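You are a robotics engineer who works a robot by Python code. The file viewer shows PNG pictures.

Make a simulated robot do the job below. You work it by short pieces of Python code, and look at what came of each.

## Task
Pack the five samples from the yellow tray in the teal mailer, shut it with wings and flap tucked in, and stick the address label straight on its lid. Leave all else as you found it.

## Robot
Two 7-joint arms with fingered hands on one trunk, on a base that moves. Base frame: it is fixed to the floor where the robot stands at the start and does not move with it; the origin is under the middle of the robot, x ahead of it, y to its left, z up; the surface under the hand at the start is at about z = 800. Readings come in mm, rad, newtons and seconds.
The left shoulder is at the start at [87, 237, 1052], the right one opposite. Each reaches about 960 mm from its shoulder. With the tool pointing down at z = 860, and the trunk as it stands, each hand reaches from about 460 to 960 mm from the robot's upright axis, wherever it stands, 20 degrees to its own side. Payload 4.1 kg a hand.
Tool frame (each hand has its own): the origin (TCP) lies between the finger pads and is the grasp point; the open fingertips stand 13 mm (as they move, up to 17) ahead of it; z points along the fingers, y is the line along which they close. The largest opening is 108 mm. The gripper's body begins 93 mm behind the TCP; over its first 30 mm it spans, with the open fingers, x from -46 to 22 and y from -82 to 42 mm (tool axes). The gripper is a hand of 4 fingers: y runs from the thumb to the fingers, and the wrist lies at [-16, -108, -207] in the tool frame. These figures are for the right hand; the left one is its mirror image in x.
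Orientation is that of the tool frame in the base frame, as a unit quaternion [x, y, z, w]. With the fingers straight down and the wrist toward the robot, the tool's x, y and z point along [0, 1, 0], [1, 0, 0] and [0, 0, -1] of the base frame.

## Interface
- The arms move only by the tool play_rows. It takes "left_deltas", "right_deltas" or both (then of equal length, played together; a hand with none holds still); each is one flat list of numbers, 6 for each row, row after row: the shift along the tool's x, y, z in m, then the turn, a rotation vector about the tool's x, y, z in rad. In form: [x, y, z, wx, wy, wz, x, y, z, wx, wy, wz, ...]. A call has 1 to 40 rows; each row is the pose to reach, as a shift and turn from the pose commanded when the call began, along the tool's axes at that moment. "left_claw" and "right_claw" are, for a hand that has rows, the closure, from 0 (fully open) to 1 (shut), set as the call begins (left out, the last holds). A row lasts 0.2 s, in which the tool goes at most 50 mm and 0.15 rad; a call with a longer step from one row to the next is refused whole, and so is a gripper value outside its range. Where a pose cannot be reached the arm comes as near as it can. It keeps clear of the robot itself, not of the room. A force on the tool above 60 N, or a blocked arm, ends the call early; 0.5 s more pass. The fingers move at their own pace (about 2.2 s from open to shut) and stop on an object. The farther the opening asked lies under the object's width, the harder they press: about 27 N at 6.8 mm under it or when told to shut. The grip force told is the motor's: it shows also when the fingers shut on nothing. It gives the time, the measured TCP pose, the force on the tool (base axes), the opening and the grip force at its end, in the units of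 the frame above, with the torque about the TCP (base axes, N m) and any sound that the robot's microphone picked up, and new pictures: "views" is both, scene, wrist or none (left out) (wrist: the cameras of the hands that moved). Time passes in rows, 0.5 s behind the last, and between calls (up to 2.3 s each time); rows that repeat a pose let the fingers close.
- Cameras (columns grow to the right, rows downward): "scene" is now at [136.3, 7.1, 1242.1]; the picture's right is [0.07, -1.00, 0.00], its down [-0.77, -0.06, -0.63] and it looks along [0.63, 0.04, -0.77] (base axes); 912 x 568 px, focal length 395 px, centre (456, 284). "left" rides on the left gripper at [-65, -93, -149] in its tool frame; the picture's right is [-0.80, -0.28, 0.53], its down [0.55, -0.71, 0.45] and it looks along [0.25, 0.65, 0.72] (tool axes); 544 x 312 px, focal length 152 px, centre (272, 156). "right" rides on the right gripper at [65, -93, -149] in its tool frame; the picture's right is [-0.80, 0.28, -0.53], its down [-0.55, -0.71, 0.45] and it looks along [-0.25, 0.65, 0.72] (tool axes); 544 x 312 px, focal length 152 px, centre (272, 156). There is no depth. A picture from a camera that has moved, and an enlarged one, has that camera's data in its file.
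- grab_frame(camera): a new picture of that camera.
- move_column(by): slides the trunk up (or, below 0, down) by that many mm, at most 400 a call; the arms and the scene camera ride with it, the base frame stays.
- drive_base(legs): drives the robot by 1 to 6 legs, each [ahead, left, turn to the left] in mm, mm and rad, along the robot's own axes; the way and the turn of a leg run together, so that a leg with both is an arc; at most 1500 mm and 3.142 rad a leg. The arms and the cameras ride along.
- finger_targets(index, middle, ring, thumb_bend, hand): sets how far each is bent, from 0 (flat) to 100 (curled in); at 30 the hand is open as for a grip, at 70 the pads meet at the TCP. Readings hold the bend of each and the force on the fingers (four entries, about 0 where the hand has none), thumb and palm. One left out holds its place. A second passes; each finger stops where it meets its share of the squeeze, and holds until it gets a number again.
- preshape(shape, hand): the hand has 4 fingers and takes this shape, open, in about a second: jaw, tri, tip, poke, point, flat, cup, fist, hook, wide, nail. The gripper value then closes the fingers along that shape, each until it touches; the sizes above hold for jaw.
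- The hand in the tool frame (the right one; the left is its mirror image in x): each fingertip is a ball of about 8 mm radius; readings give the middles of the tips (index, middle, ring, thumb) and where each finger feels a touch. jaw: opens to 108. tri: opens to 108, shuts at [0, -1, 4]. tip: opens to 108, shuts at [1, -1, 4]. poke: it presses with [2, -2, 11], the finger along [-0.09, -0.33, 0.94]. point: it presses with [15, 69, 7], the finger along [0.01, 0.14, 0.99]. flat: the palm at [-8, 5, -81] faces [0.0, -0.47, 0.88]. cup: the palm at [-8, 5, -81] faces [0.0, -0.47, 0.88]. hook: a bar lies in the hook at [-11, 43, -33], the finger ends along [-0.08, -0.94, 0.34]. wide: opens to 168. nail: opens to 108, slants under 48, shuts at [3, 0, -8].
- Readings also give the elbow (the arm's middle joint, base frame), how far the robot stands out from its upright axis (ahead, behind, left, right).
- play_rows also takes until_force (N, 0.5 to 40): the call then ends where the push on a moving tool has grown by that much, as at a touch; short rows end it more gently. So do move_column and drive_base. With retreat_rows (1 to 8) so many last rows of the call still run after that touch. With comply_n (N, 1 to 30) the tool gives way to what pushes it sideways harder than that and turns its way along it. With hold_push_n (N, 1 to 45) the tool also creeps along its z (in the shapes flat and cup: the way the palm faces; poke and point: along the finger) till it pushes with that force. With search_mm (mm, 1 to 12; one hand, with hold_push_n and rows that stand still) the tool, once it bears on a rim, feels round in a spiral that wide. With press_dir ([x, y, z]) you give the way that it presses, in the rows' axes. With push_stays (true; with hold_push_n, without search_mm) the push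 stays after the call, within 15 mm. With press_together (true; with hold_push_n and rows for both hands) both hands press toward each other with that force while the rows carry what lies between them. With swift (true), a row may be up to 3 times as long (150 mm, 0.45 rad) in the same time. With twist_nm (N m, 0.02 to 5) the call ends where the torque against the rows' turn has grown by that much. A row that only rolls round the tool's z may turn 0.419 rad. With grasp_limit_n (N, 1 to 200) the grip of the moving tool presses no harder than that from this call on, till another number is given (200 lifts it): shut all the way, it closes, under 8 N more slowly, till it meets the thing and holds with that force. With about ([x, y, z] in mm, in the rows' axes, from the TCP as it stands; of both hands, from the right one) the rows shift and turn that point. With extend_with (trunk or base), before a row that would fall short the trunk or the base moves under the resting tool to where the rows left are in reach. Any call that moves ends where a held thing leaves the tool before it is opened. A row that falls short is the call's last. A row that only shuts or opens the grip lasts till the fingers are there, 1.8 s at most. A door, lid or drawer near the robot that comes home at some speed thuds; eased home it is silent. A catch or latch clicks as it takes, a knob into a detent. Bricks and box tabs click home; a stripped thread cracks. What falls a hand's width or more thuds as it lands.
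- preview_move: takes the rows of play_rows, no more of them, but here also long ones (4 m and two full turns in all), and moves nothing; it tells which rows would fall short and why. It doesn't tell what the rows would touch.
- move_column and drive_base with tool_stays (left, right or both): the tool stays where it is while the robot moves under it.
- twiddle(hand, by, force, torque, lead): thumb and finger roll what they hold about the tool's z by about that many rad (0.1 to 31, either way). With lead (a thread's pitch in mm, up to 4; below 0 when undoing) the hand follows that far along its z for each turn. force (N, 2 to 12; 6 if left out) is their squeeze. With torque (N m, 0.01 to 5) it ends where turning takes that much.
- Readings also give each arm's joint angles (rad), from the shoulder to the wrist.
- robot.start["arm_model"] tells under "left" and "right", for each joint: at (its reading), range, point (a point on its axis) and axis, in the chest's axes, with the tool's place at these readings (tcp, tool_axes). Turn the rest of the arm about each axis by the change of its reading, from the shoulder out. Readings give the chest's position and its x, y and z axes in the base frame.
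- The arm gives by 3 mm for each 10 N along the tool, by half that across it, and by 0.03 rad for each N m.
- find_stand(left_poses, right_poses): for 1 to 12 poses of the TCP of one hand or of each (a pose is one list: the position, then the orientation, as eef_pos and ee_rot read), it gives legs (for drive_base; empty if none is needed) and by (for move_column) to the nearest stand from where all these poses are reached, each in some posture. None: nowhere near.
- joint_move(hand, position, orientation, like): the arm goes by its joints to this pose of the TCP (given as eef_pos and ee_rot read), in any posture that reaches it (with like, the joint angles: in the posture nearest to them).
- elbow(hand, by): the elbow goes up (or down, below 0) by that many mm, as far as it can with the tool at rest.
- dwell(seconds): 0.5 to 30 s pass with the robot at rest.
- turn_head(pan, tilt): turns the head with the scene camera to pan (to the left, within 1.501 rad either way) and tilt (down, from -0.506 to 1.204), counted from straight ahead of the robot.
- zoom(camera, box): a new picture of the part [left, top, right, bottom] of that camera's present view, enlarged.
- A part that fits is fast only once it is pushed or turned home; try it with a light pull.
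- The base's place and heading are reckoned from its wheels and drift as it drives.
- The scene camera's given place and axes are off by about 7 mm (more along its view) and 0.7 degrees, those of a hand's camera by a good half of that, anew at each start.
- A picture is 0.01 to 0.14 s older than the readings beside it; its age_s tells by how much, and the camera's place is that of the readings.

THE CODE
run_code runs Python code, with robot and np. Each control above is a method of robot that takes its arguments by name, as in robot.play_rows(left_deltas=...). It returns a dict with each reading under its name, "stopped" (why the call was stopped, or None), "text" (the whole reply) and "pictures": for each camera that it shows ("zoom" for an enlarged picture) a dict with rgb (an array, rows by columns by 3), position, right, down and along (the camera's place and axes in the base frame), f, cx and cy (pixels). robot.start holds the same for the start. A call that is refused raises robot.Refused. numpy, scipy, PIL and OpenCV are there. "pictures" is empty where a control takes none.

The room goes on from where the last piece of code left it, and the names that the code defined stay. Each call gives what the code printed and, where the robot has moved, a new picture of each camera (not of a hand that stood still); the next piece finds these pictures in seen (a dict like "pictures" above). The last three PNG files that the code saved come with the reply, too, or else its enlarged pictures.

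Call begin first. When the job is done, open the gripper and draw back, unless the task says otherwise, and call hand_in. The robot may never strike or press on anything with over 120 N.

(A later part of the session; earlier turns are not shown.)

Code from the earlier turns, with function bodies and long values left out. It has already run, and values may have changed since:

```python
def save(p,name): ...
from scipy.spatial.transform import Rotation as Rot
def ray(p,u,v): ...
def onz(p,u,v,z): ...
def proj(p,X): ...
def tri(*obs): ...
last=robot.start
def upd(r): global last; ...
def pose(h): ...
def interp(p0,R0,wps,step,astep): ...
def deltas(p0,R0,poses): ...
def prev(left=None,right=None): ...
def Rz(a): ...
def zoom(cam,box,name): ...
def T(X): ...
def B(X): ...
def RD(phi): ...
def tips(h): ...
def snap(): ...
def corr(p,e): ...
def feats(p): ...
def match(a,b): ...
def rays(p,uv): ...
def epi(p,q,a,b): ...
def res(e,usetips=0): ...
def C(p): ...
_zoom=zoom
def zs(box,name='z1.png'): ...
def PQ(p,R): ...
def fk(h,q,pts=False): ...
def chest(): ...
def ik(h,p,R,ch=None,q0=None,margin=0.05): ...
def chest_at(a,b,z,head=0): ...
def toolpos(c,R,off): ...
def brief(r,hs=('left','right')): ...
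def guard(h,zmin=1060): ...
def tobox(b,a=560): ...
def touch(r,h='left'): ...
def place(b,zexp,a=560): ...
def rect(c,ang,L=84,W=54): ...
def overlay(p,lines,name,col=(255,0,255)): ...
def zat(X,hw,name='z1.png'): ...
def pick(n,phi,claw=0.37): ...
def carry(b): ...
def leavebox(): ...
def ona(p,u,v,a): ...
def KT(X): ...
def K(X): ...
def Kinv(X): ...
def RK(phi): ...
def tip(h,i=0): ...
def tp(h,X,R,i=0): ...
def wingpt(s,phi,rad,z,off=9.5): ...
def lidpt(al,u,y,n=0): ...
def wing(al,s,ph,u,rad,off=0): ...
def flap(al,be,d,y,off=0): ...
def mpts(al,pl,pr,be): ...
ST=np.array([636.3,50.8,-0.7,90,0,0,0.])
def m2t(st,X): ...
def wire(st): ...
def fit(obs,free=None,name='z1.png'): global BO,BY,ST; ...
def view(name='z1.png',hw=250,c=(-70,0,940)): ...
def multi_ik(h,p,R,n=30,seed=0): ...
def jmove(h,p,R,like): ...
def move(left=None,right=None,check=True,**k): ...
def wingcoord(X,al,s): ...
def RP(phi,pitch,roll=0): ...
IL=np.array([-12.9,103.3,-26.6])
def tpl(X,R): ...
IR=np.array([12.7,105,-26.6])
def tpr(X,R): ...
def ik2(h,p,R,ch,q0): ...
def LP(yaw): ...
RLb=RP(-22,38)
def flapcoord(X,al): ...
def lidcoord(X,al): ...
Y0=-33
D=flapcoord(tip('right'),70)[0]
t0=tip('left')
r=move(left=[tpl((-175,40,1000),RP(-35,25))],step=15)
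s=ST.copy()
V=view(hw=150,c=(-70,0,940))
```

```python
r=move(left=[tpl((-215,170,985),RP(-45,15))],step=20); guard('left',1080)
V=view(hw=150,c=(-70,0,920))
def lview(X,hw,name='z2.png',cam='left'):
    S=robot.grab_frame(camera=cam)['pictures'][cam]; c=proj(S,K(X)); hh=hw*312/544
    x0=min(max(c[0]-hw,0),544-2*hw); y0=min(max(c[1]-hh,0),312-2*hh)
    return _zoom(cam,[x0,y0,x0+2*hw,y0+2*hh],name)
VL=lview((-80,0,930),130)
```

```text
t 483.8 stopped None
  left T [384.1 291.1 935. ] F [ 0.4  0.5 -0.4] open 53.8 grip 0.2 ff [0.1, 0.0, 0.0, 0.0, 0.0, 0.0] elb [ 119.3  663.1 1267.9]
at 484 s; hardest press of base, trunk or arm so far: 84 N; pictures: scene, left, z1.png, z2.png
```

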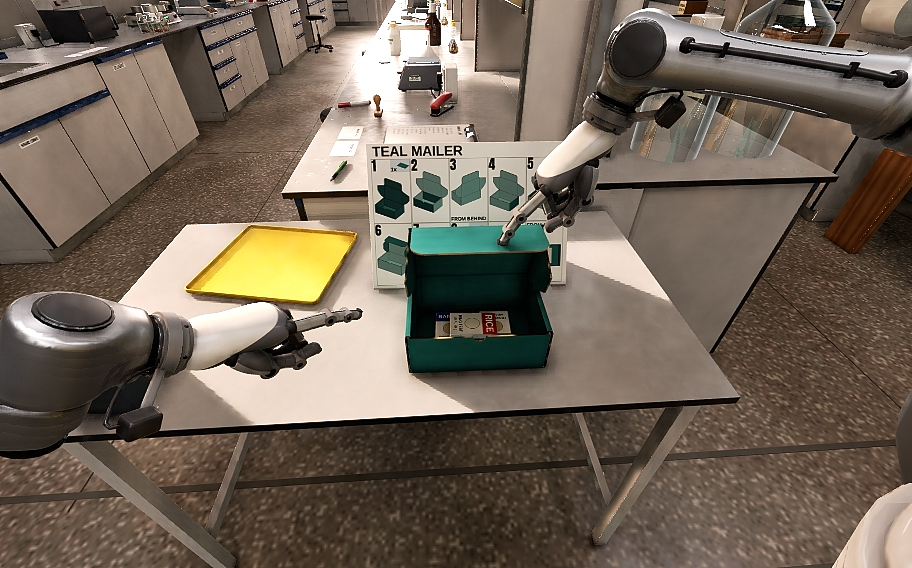

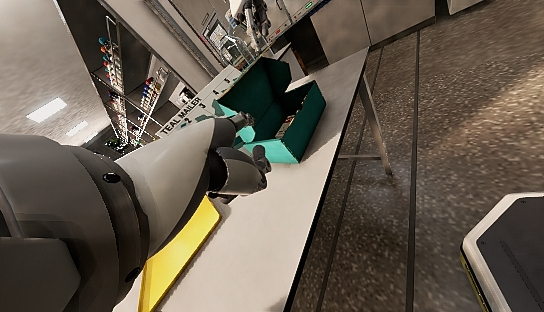

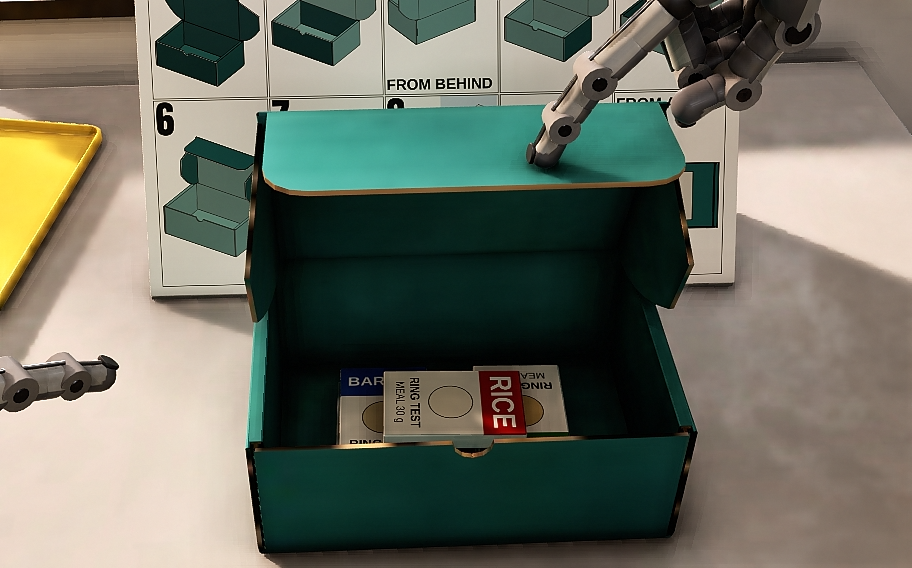

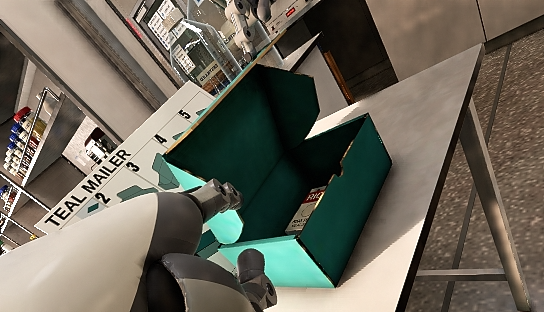

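```python
ST[3]=69; ST[6]=72
fit([(V,dict(bFL=(262,553),bFR=(672,535),tFL=(247,447),tFR=(697,429),lidL=(258,114),lidR=(665,106),wRtip=(692,263),wRlow=(672,307),wLtip=(247,284),wLlow=(255,322),fL=(303,193),fR=(650,183)))],name='z1.png')
overlay(VL,wire(ST),'z2.png')
print(flapcoord(tip('right'),ST[3]))
```

```text
state a,b,yaw,lid,wL,wR,flap [635.1  31.2  -1.4  69.5  84.4  83.8  66. ] res [-0.9 -0.4 -0.4 -0.8 -0.8  0.2 -0.5 -0.2 -0.3 -0.   0.3 -1.9  0.3  0.7  0.   1.4 -0.1 -1.5  0.1  1.8  0.9  0.4  1.1 -0.3]
[ 56.3  70.4 -36.8]
at 484 s; hardest press of base, trunk or arm so far: 84 N; pictures: z1.png, z2.png
```

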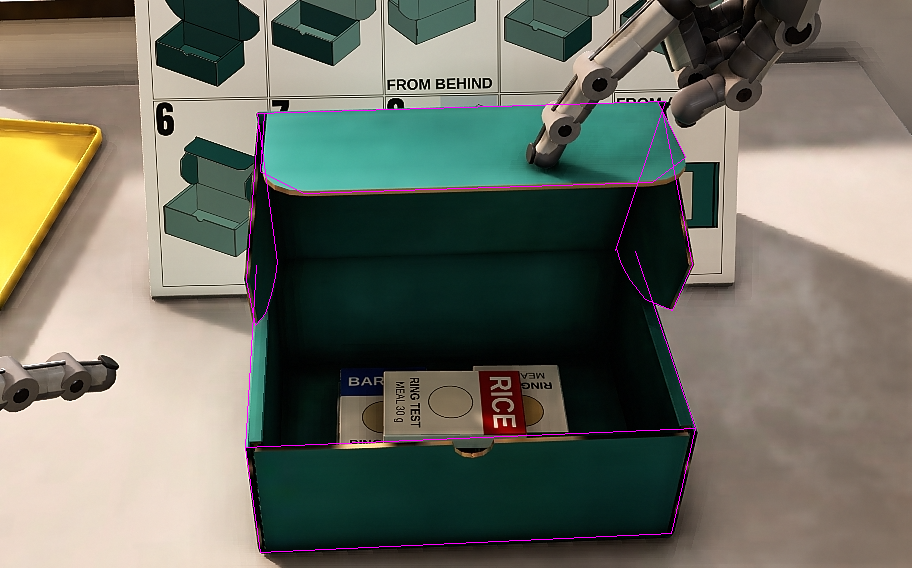

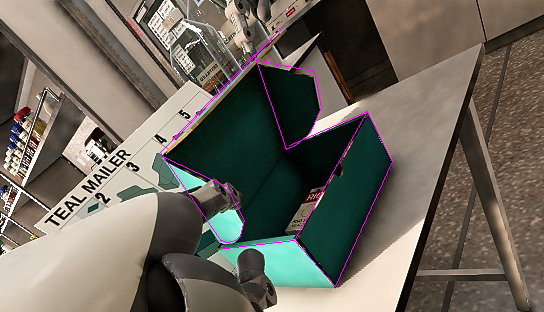

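```python
def Ry(deg): return Rot.from_rotvec(np.radians(deg)*(K((0,1,0))-K((0,0,0))))
Y0=-36
w=[tpr(flap(71,be,58,Y0,9.5),Ry(-0.75*max(0,be-72))*RP(90,-18)) for be in (80,90,100)]
r=move(right=w,step=4,astep=0.05,until_force=9); touch(r,'right'); print(flapcoord(tip('right'),71))
s=ST.copy(); s[3]=71; s[6]=96
V=view(hw=150,c=(-70,0,920)); overlay(V,wire(s),'z1.png'); VL=lview((-80,0,930),130); overlay(VL,wire(s),'z2.png')
```

```text
t 486.6 stopped None
  right T [ 538.2 -110.4 1020.6] F [1.  0.4 2.1] open 52.8 grip 1.3 ff [2.4, 0.0, 0.1, 0.0, 0.0, 0.0] elb [ 243.7 -415.3 1248. ]
   ['right_touch: [[17.1, 104.2, -18.3], -, -, -]'] 52.8 [2.4, 0.0, 0.1, 0.0, 0.0, 0.0]
[ 61.1 101.2 -39.8]
at 488 s; hardest press of base, trunk or arm so far: 84 N; pictures: scene, right, z1.png, z2.png
```

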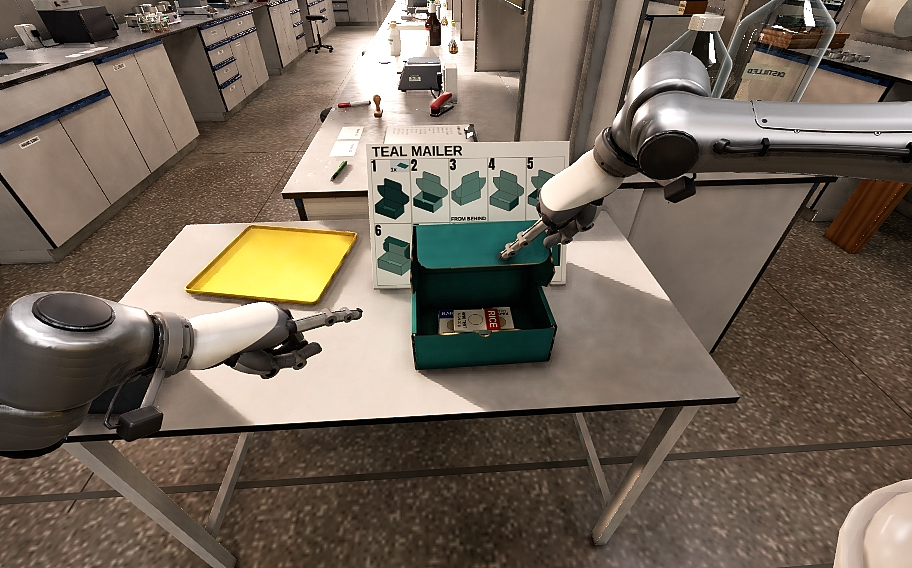

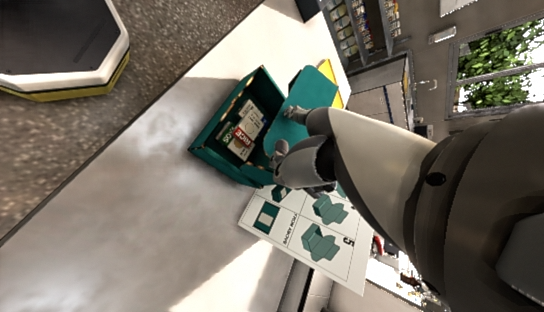

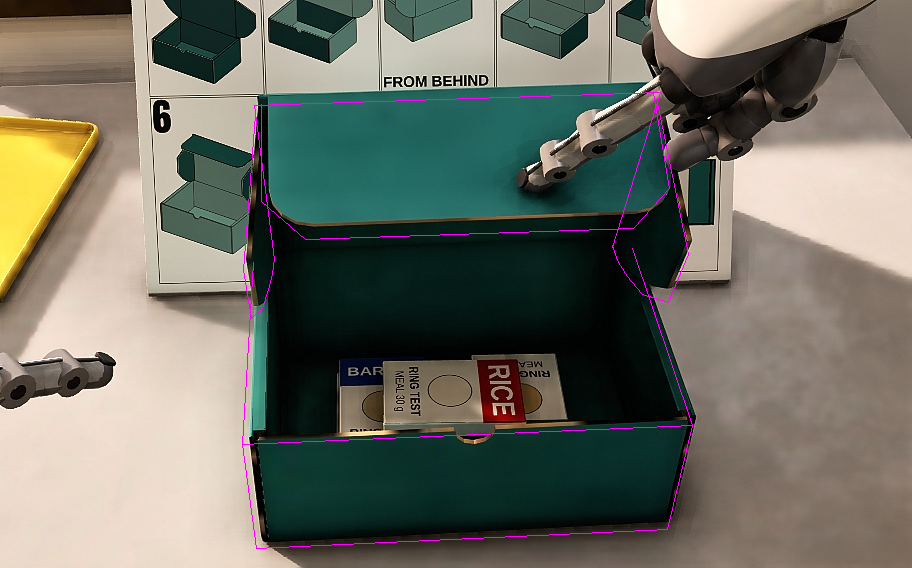

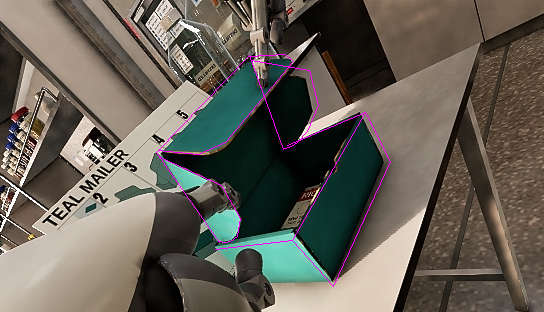

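```python
ST[3]=73; ST[6]=92
fit([(V,dict(bFL=(264,541),bFR=(671,522),tFL=(251,438),tFR=(695,418),lidL=(259,95),lidR=(660,83),wRtip=(690,240),wRlow=(670,287),wLtip=(248,259),wLlow=(257,304),fL=(308,226),fR=(632,214)))],name=None)
fc=flapcoord(tip('right'),ST[3]); print(fc); D=fc[0]; Y0=fc[2]; db=fc[1]-ST[6]; a0=ST[3]; b0=ST[6]
w=[tpr(flap(a0-3*t,b0+db+(112-b0)*t,D,Y0,9.5),Ry(-21-10*t)*RP(90,-18)) for t in (0.33,0.66,1)]
r=move(right=w,step=3,astep=0.05,until_force=9); touch(r,'right')
s=ST.copy(); s[3]=a0-3; s[6]=112
V=view(hw=150,c=(-70,0,920)); overlay(V,wire(s),'z1.png'); VL=lview((-80,0,930),130); overlay(VL,wire(s),'z2.png')
```

```text
state a,b,yaw,lid,wL,wR,flap [640.5  29.3  -1.   72.6  84.5  84.   98.1] res [-0.8  0.4 -0.5 -0.4 -1.5 -0.3 -0.2 -0.7 -0.2 -0.5  0.2 -1.  -0.  -0.4  0.1  1.3  0.3 -1.  -0.3  1.5  1.3  0.3  1.3  0.1]
[ 70.8  99.8 -37.3]
t 490.9 stopped None
  right T [ 536.5 -116.2  998.1] F [ 0.5  2.  -0.1] open 56.8 grip 0.0 ff [0.1, 0.1, 0.0, 0.1, 0.0, 0.0] elb [ 226.4 -426.7 1240.7]
   [] 56.8 [0.1, 0.1, 0.0, 0.1, 0.0, 0.0]
at 491 s; hardest press of base, trunk or arm so far: 84 N; pictures: scene, right, z1.png, z2.png
```

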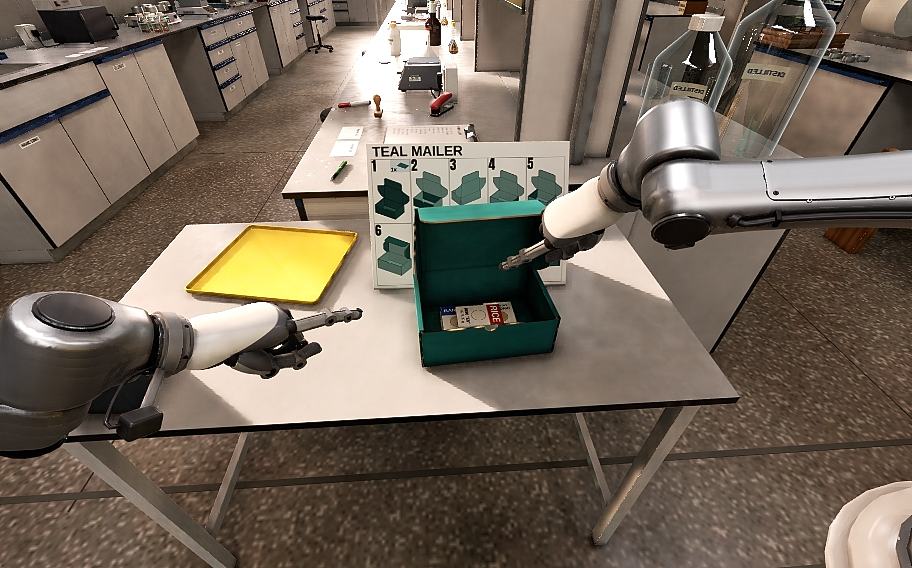

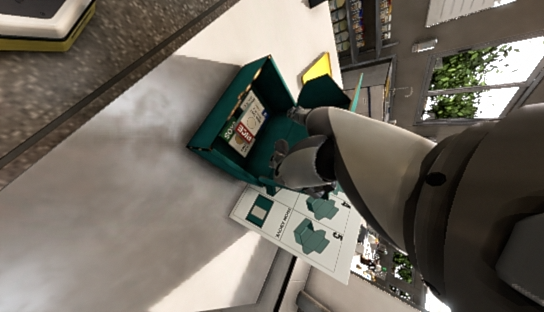

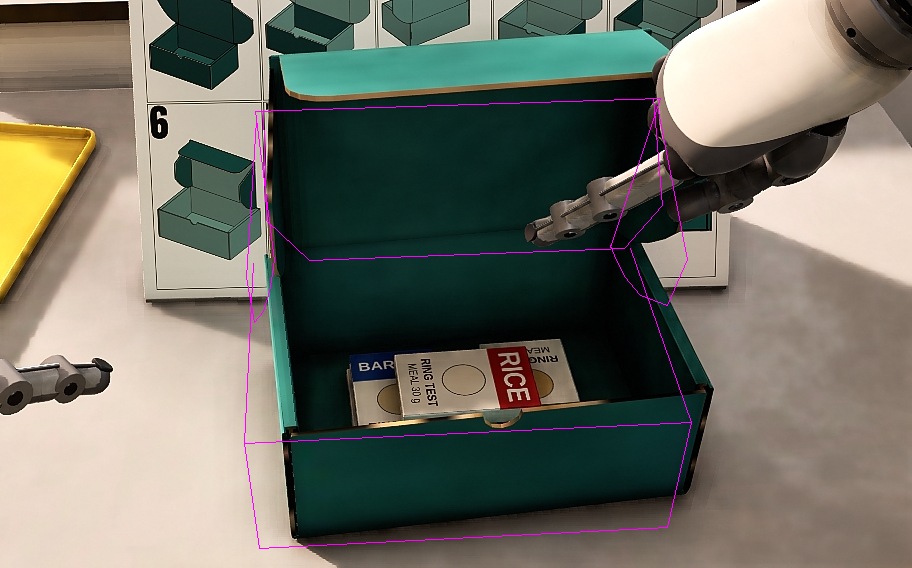

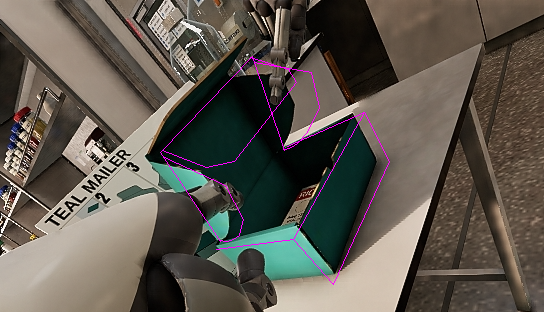

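```python
t0=tip('right')
r=move(right=[tpr(t0+[-25,-10,0],pose('right')[1]),tpr(t0+[-40,-160,20],RP(85,-5))],step=15); guard('right',1100)
r=upd(robot.dwell(seconds=2))
V=view(hw=160,c=(-60,0,930)); VL=lview((-80,0,930),130)
```

```text
t 494.0 stopped None
  right T [ 488.5 -274.8  987.9] F [-0.9  0.3 -0.3] open 57.0 grip 0.2 ff [0.0, 0.0, 0.1, 0.0, 0.0, 0.1] elb [ 164.2 -451.3 1265.7]
at 496 s; hardest press of base, trunk or arm so far: 84 N; pictures: scene, right, z1.png, z2.png
```

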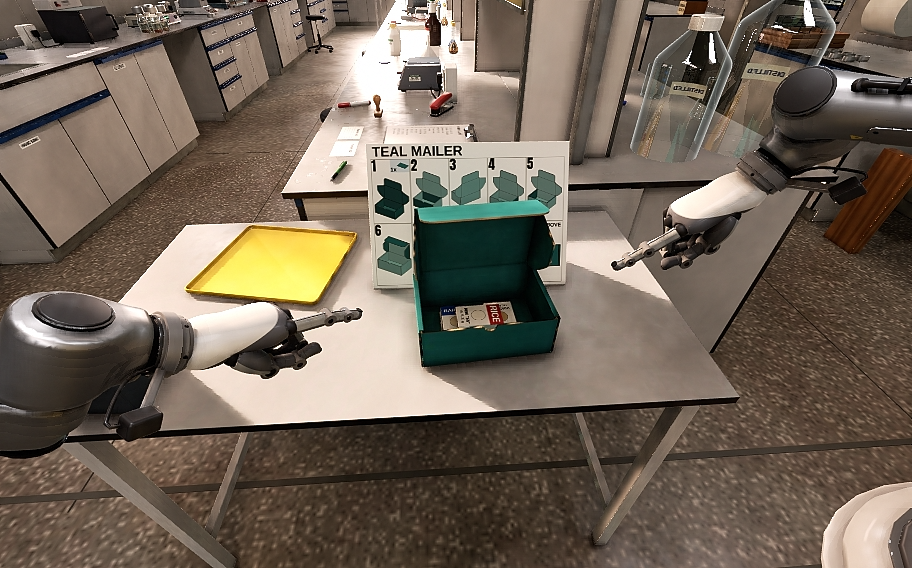

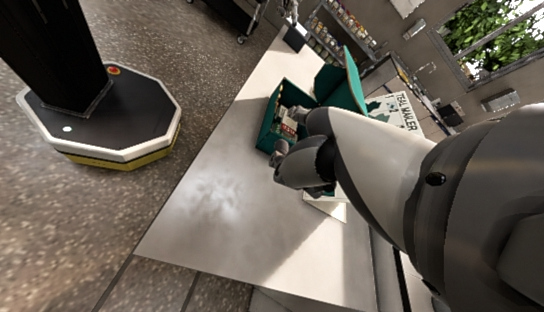

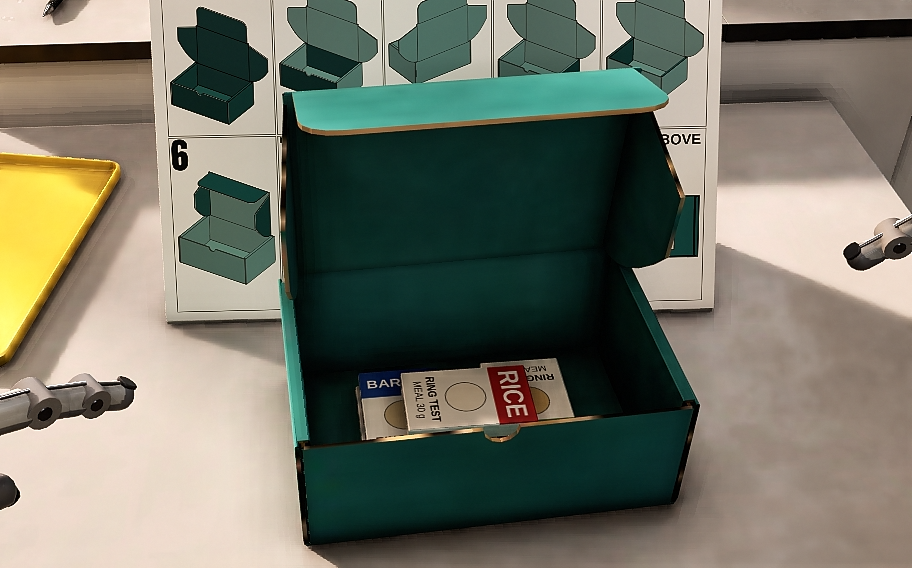

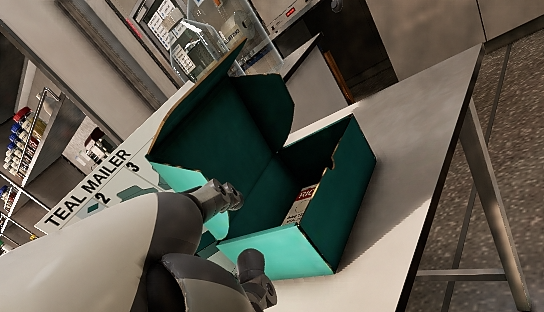

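```python
ST[3]=85; ST[6]=70
fit([(V,dict(bFL=(306,546),bFR=(676,502),tFL=(296,444),tFR=(699,401),lidL=(283,94),lidR=(638,69),wRtip=(684,197),wRlow=(668,257),wLtip=(282,227),wLlow=(287,288),fL=(333,133),fR=(643,109)))],name='z1.png')
overlay(VL,wire(ST),'z2.png')
print('card',T(onz(V,166,321,800)),T(onz(V,714,309,800)))
```

```text
state a,b,yaw,lid,wL,wR,flap [656.7  23.4   3.7  83.9  83.8  83.6  71.7] res [-0.8 -1.  -0.9 -0.5 -1.4  1.1 -0.7  1.   0.3 -0.8  0.5 -1.  -0.2 -1.3 -0.   0.  -0.   0.7  0.1  1.8  3.2 -0.4 -0.4  0.2]
card [716.8 235.5 800. ] [ 697.  -188.5  800. ]
at 496 s; hardest press of base, trunk or arm so far: 84 N; pictures: z1.png, z2.png
```

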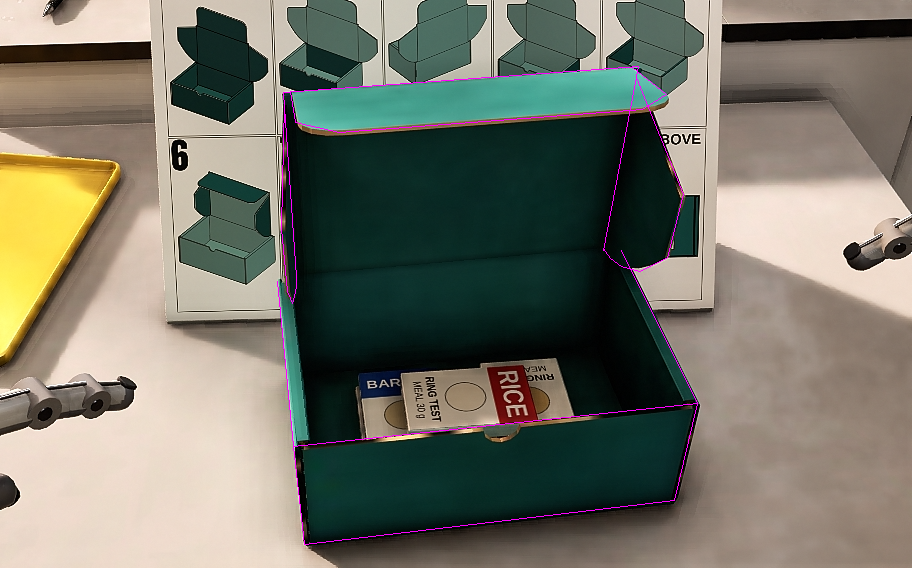

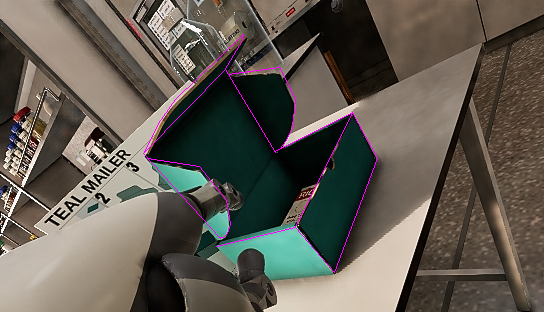

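```python
IR=np.array(last['right_fingertips'][0])*0.5+IR*0.5
RLf=RP(-35,5); RRl=RP(100,-18)
r=move(left=[tpl((-215,60,920),RLf)],step=20); guard('left',1080)
r=move(left=[tpl((-190,0,868),RLf)],step=12); guard('left',1080); print(tip('left'))
r=move(right=[tpr((-20,-200,1010),RRl),tpr((45,-160,990),RRl)],step=22); guard('right',1100)
r=move(right=[tpr(lidpt(84,88,-5,28),RRl)],step=12,until_force=3); print(tip('right'),r['right_joint angles'])
V=view(hw=170,c=(-60,0,930))
```

```text
t 498.2 stopped None
  left T [357.8 133.6 883.5] F [-0.8 -0.4  0.3] open 53.8 grip 0.1 ff [0.0, 0.1, 0.1, 0.1, 0.0, 0.0] elb [ 267.2  489.7 1277.4]
t 500.0 stopped None
  left T [388.   71.5 832.9] F [ 0.2 -0.6  0. ] open 53.8 grip 0.0 ff [0.0, 0.0, 0.0, 0.0, 0.0, 0.1] elb [ 299.4  429.6 1225.9]
[-189.5   -2.7  869.6]
Traceback (most recent call last):
  File "code85", line 6, in <module>
    r=move(right=[tpr((-20,-200,1010),RRl),tpr((45,-160,990),RRl)],step=22); guard('right',1100)
  File "code59", line 11, in move
    if 'fall short' in t: raise RuntimeError(t)
                          ^^^^^^^^^^^^^^^^^^^^^
RuntimeError: right hand would fall short: row 6 (row 6: the arm is stretched; short by 40.0 mm and 0.0 rad; no clear posture reaches the last pose from here; it does with the base 100.0 mm ahead and 0.0 to the left; it does with the tool turned by [-0.052, -0.489, 0.157] rad about the base axes; with extend_with the robot looks for a place from which the rows are in reach)
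right fingertips at the last pose, as now bent (base frame): [[624.0, -365.0, 992.0], [637.0, -469.0, 1051.0], [653.0, -469.0, 1064.0], [618.0, -433.0, 1013.0]]
at 500 s; hardest press of base, trunk or arm so far: 84 N; pictures: scene, left
```

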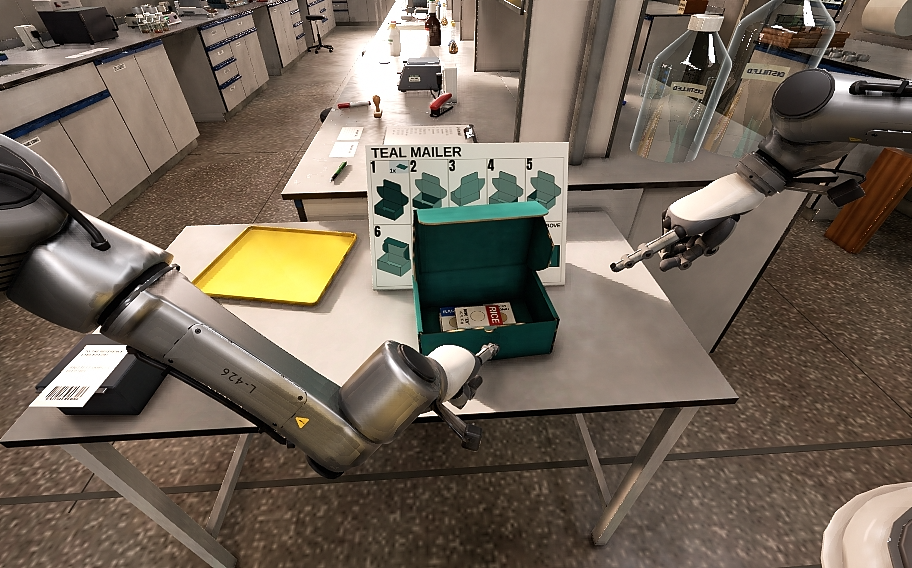

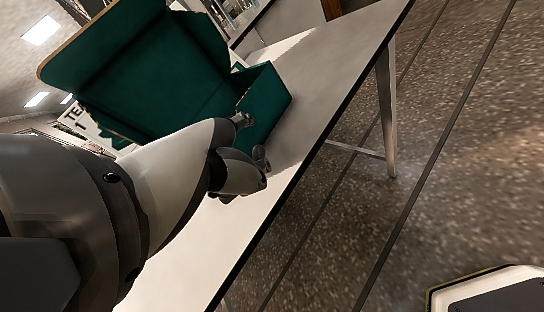

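```python
RRl=RP(97,-18)
r=move(right=[tpr((-90,-190,1100),RP(90,-18)),tpr((-20,-40,1105),RRl),tpr((25,-5,1085),RRl)],step=22); guard('right',1100)
r=move(right=[tpr(lidpt(84,92,-5,26),RRl)],step=10,until_force=3); print(tip('right'),r['right_joint angles']); assert not r['stopped']
r=move(right=[tpr(lidpt(al,90,-3,9.5)+[dx,0,0],RRl) for al,dx in ((84,0),(80,-10),(74,-22),(66,-24))],step=4,until_force=8); touch(r,'right'); touch(r,'left'); print(tip('right'),tip('left'))
V=view(hw=160,c=(-80,0,930))
```

```text
t 505.1 stopped None
  right T [ 714.9  -82.9 1092.3] F [-0.2 -0.4 -1.2] open 57.0 grip 0.1 ff [0.0, 0.1, 0.0, 0.0, 0.0, 0.0] elb [ 401.9 -196.5 1253.4]
t 509.6 stopped None
  right T [706.6 -85.2 986.4] F [0.5 0.3 0. ] open 57.0 grip 0.1 ff [0.0, 0.1, 0.0, 0.0, 0.0, 0.1] elb [ 397.4 -233.8 1202.3]
[ 16.3  -3.2 981.4] [1.452, 0.998, -1.194, 1.063, 1.922, -1.538, -1.124]
t 514.1 stopped None
  right T [636.7 -84.6 982.2] F [4.7 2.2 3.4] open 53.4 grip 3.0 ff [5.2, 0.1, 0.1, 0.1, 0.0, 0.0] elb [ 364.8 -306.6 1206. ]
   ['right_touch: [[14.6, 109.0, -24.2], -, -, -]'] 53.4 [5.2, 0.1, 0.1, 0.1, 0.0, 0.0]
   ['left_touch: [[-8.3, 110.0, -24.4], -, -, -]'] 51.8 [2.9, 0.0, 0.0, 0.0, 0.0, 0.0]
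[-48.8  -2.5 976.6] [-190.7    1.3  865.6]
at 514 s; hardest press of base, trunk or arm so far: 84 N; pictures: scene, right, z1.png
```

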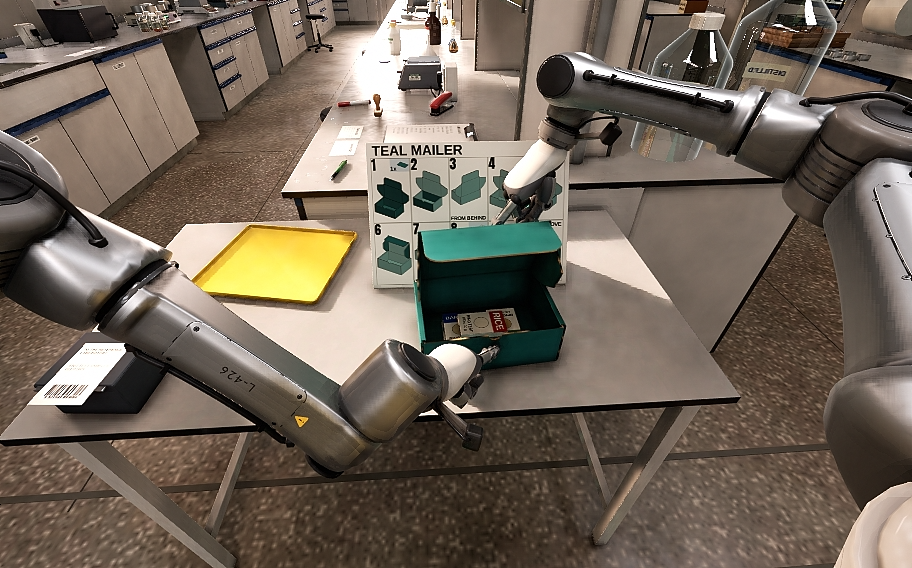

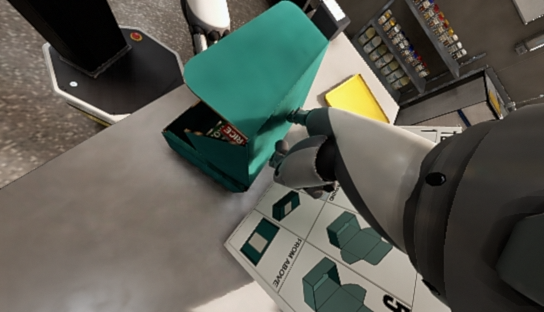

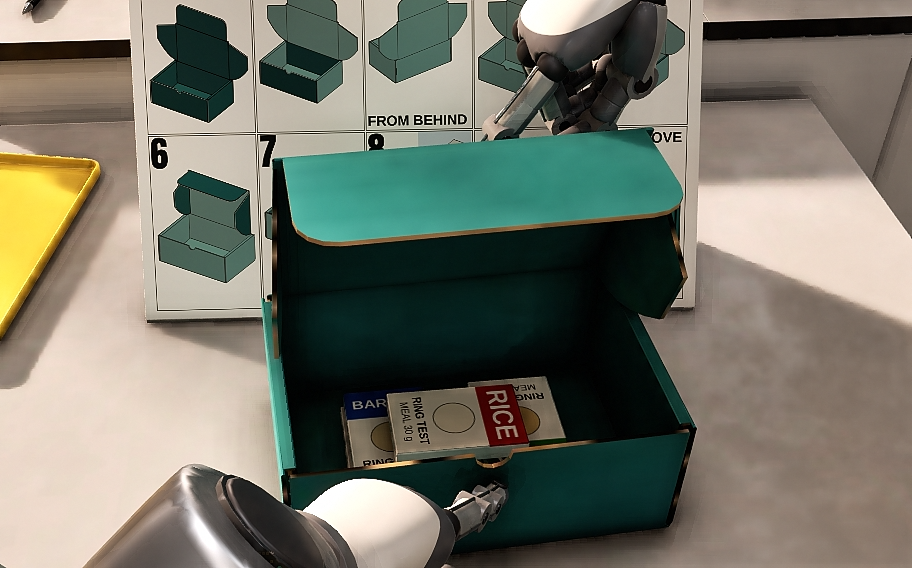

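```python
ST[3]=66
fit([(V,dict(bFR=(670,527),tFL=(281,474),tFR=(697,428),lidL=(273,160),lidR=(651,127),wRtip=(686,279),wRlow=(663,319),fL=(330,245),fR=(645,218),nL=(477,456),nR=(511,452)))],name='z1.png')
print(lidcoord(tip('right'),ST[3]),tip('left'))
z=zat(KT((-40,112,900)),45,'z2.png'); z=zat(KT((-40,-112,900)),45,'z3.png')
```

```text
state a,b,yaw,lid,wL,wR,flap [632.4  22.    4.1  70.   83.8  83.8  73.5] res [-0.6  0.7 -1.6  1.9 -1.4  1.  -0.5 -1.2 -0.4 -0.2  0.  -1.4 -0.2  0.5  2.9  0.9  4.  -0.1 -2.5 -1.3 -0.6 -1.5]
[91.7 -2.5  7.2] [-166.4    2.3  865.6]
at 514 s; hardest press of base, trunk or arm so far: 84 N; pictures: z1.png, z2.png, z3.png
```

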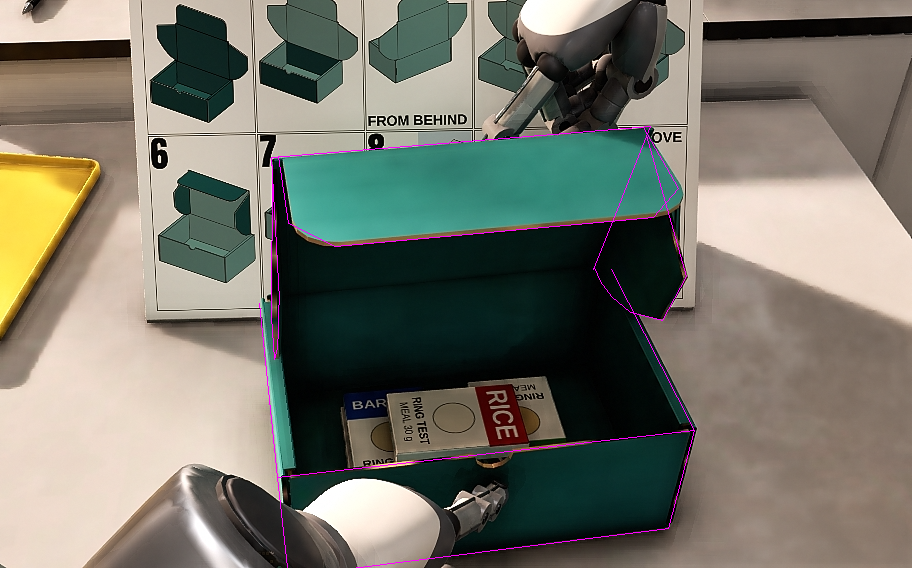

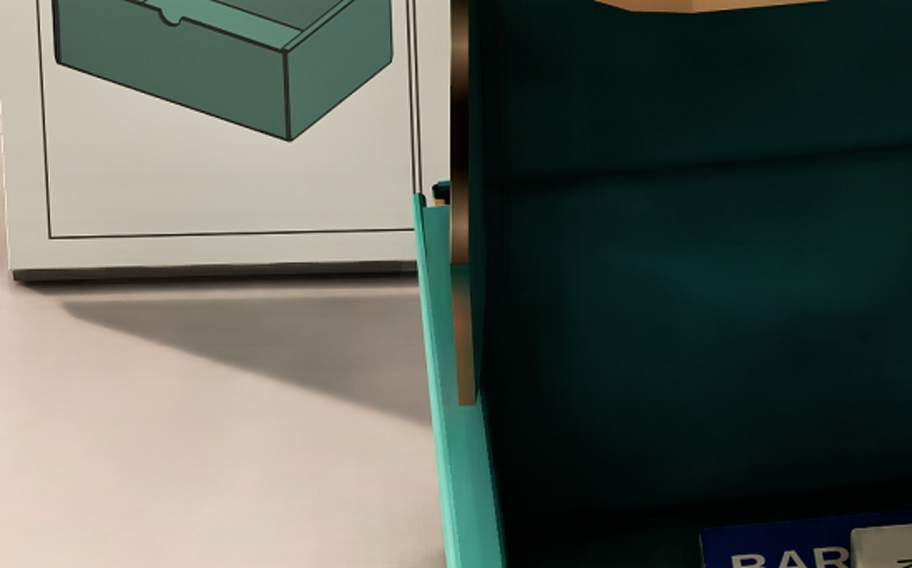

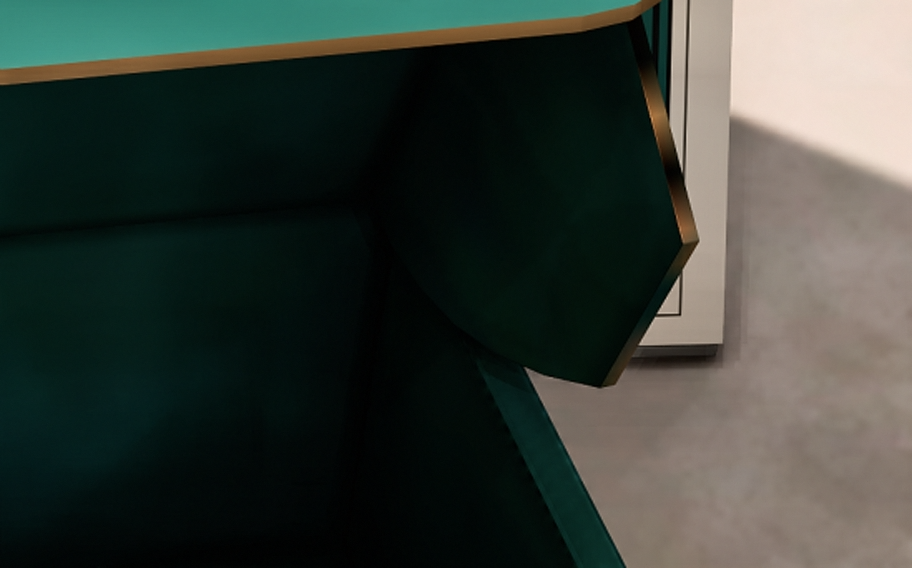

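```python
r=move(right=[tpr(lidpt(al,92,-3,9.5),RRl) for al in (76,84,92)],step=5); touch(r,'right'); touch(r,'left')
r=move(right=[tpr((14,-60,990),RP(92,-18)),tpr((8,-165,990),RP(88,-12)),tpr((-65,-185,975),RK(90))],step=18); guard('right',1100)
r=move(left=[tpl((-200,10,900),RLf),tpl((-195,120,960),RP(-55,5)),tpl((-120,190,975),RK(-85)),tpl((-65,180,970),RK(-90))],step=20); guard('left',1100)
V=view(hw=160,c=(-80,0,930))
```

```text
t 516.6 stopped None
  right T [677.9 -87.2 983.4] F [-0.6  0.6 -0.1] open 54.8 grip 0.1 ff [0.0, 0.1, 0.0, 0.0, 0.0, 0.1] elb [ 384.6 -267.9 1210.6]
   [] 54.8 [0.0, 0.1, 0.0, 0.0, 0.0, 0.1]
   [] 56.7 [0.1, 0.0, 0.1, 0.0, 0.0, 0.0]
t 520.7 stopped None
  right T [ 602.8 -272.7  949.3] F [ 0.3 -0.3  0.1] open 54.8 grip 0.0 ff [0.1, 0.0, 0.0, 0.1, 0.0, 0.1] elb [ 284.4 -402.  1195.6]
t 525.8 stopped None
  left T [559.7 299.6 945.1] F [-0.6 -0.6  0.4] open 56.7 grip 0.1 ff [0.0, 0.0, 0.0, 0.0, 0.0, 0.0] elb [ 262.1  511.  1266.7]
at 526 s; hardest press of base, trunk or arm so far: 84 N; pictures: scene, right, left, z1.png
```

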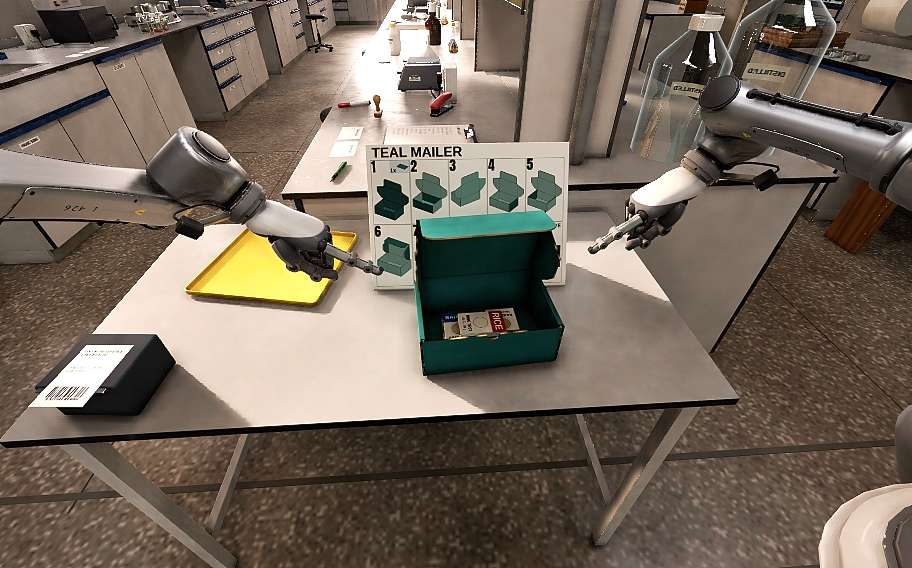

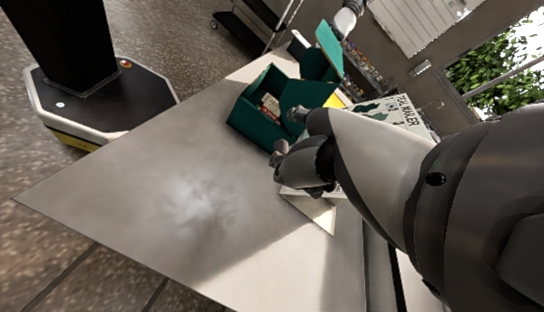

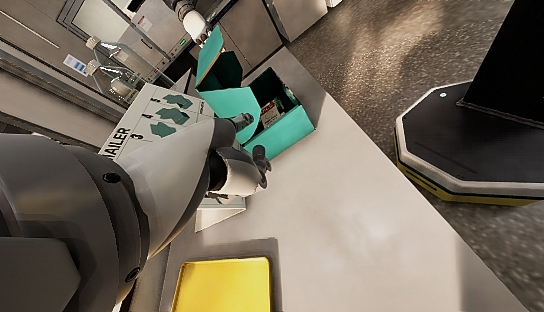

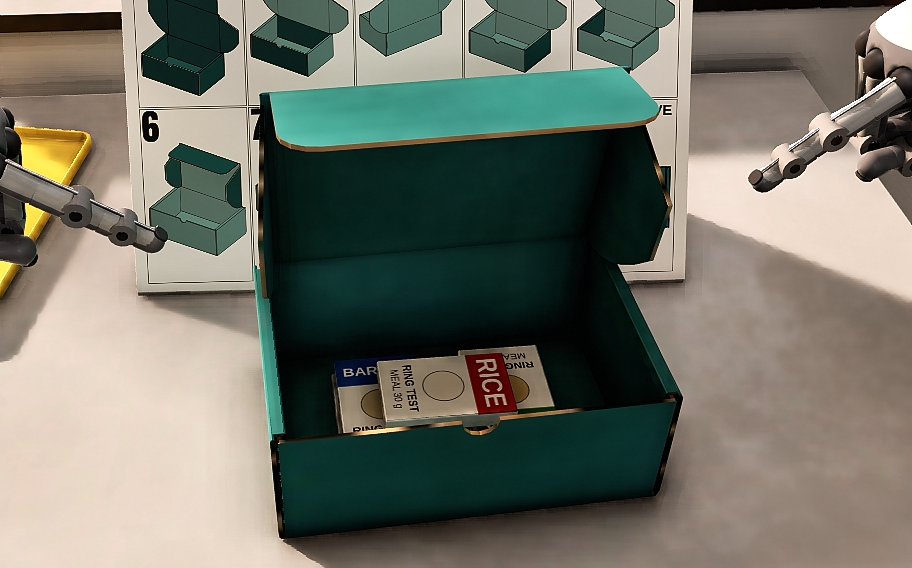

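```python
ST[3]=79
fit([(V,dict(bFL=(281,538),bFR=(657,495),tFL=(271,439),tFR=(682,396),lidL=(260,94),lidR=(629,68),wRtip=(669,207),wRlow=(652,261),wLtip=(260,236),wLlow=(265,296),fL=(309,150),fR=(626,125)))],name=None)
AL=ST[3]; RL=RK(-90); RR=RK(90)
IL=np.array(last['left_fingertips'][0])*0.5+IL*0.5; IR=np.array(last['right_fingertips'][0])*0.5+IR*0.5
r=move(left=[tpl(wing(AL,1,84,84,60,20),RL)],right=[tpr(wing(AL,-1,84,84,60,20),RR)],step=10); print(tip('left'),tip('right'))
fs=np.arange(78,121,3.5)
r=move(left=[tpl(wing(AL,1,f,84,60,9.5),RL) for f in fs],right=[tpr(wing(AL,-1,f,84,60,9.5),RR) for f in fs],step=12,until_force=8); touch(r,'left'); touch(r,'right')
print(wingcoord(tip('left'),AL,1),wingcoord(tip('right'),AL,-1))
s=ST.copy(); s[4]=s[5]=fs[-1]
V=view(hw=160,c=(-80,0,930)); overlay(V,wire(s),'z1.png')
```

```text
state a,b,yaw,lid,wL,wR,flap [639.5  20.7   3.3  79.3  84.8  83.4  71.7] res [-1.6 -0.2 -1.   0.1 -2.3  0.5 -1.1  0.7 -0.1 -0.9 -0.9 -1.   0.3 -1.3 -0.5  0.1  0.1  1.5 -0.1  0.1  4.3 -0.3  2.   0.3]
t 527.5 stopped None
  left T [567.3 256.8 929.3] F [-0.7 -0.2 -0.3] open 56.7 grip 0.1 ff [0.0, 0.0, 0.0, 0.0, 0.0, 0.0] elb [ 276.6  484.7 1256. ]
  right T [ 592.9 -221.   931.1] F [-0.  -0.5  0. ] open 54.8 grip 0.1 ff [0.1, 0.1, 0.1, 0.1, 0.0, 0.0] elb [ 279.8 -402.3 1194.3]
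[-71.1 133.  958.6] [ -73.  -134.2  958.2]
t 530.6 stopped None
  left T [569.8 206.4 933.3] F [-0.5  0.8  0.2] open 57.5 grip 0.7 ff [1.3, 0.0, 0.0, 0.0, 0.0, 0.1] elb [ 286.6  455.3 1255.5]
  right T [ 592.4 -173.5  933.5] F [-0.6 -1.   0.3] open 56.1 grip 0.3 ff [0.9, 0.0, 0.0, 0.0, 0.0, 0.1] elb [ 287.7 -390.8 1192. ]
   ['left_touch: [[-6.7, 116.6, -34.3], -, -, -]'] 57.5 [1.3, 0.0, 0.0, 0.0, 0.0, 0.1]
   ['right_touch: [[9.3, 114.9, -30.8], -, -, -]'] 56.1 [0.9, 0.0, 0.0, 0.0, 0.0, 0.1]
(np.float64(89.426110064251), np.float64(61.02678586045802), np.float64(124.08624554298562)) (np.float64(86.98102477170168), np.float64(60.34663628423122), np.float64(119.67805758407094))
at 531 s; hardest press of base, trunk or arm so far: 84 N; pictures: scene, right, left, z1.png
```

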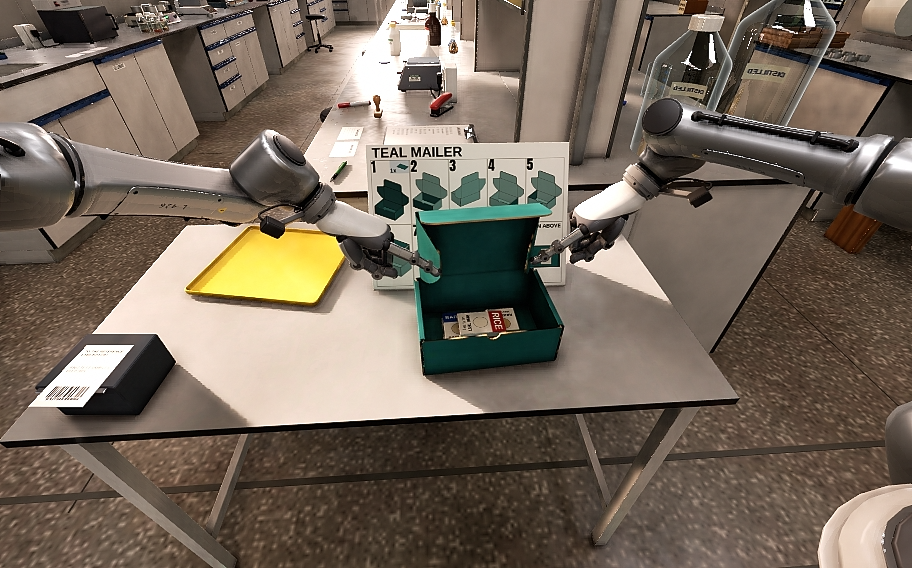

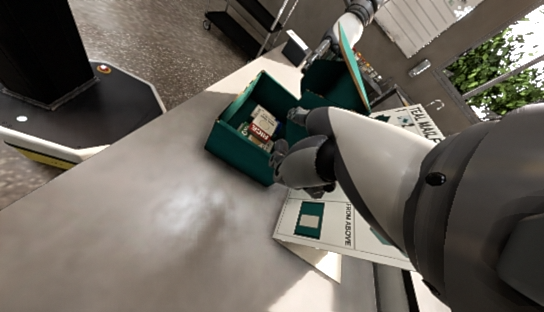

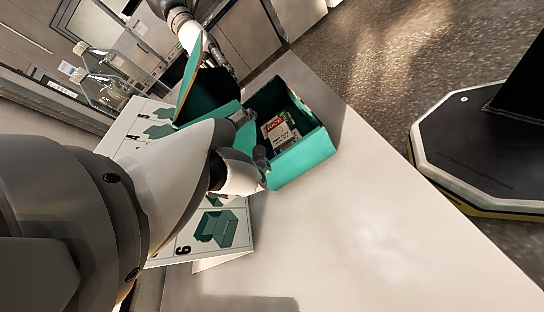

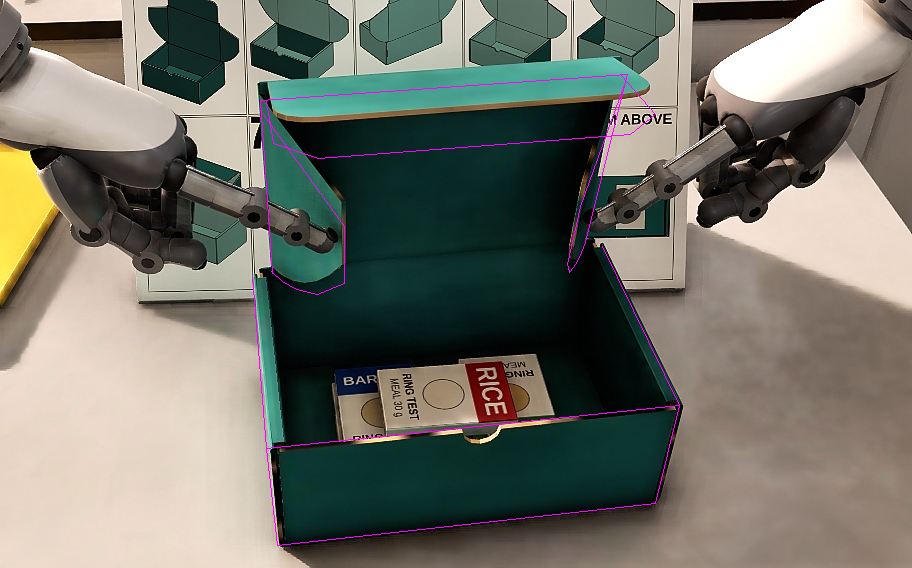

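```python
print(wingcoord(tip('left'),86,1),wingcoord(tip('right'),86,-1))
fs=np.linspace(121,140,7); als=np.linspace(86,90,7); rads=np.linspace(67,63,7)
r=move(left=[tpl(wing(a,1,f-2,78,rd,9.5),RL) for a,f,rd in zip(als,fs,rads)],right=[tpr(wing(a,-1,f,78,rd,9.5),RR) for a,f,rd in zip(als,fs,rads)],step=12,until_force=8); touch(r,'left'); touch(r,'right')
s=ST.copy(); s[3]=90; s[4]=s[5]=139
V=view(hw=160,c=(-80,0,930)); overlay(V,wire(s),'z1.png')
```

```text
(np.float64(82.34091529390597), np.float64(70.29417772649124), np.float64(119.48945802674899)) (np.float64(79.76524729811922), np.float64(69.60546318089231), np.float64(115.70049375806))
t 535.0 stopped None
  left T [593.8 192.2 939.7] F [-0.8  1.1  0.7] open 53.6 grip 0.1 ff [0.4, 0.0, 0.0, 0.0, 0.0, 0.0] elb [ 294.5  426.6 1237.2]
  right T [ 614.2 -151.9  937.9] F [-0.6 -0.7  0.3] open 57.5 grip 0.1 ff [0.1, 0.0, 0.0, 0.1, 0.0, 0.1] elb [ 309.9 -372.4 1185.4]
   ['left_touch: [[-2.5, 60.4, -64.2], -, -, -]'] 53.6 [0.4, 0.0, 0.0, 0.0, 0.0, 0.0]
   [] 57.5 [0.1, 0.0, 0.0, 0.1, 0.0, 0.1]
at 535 s; hardest press of base, trunk or arm so far: 84 N; pictures: scene, right, left, z1.png
```

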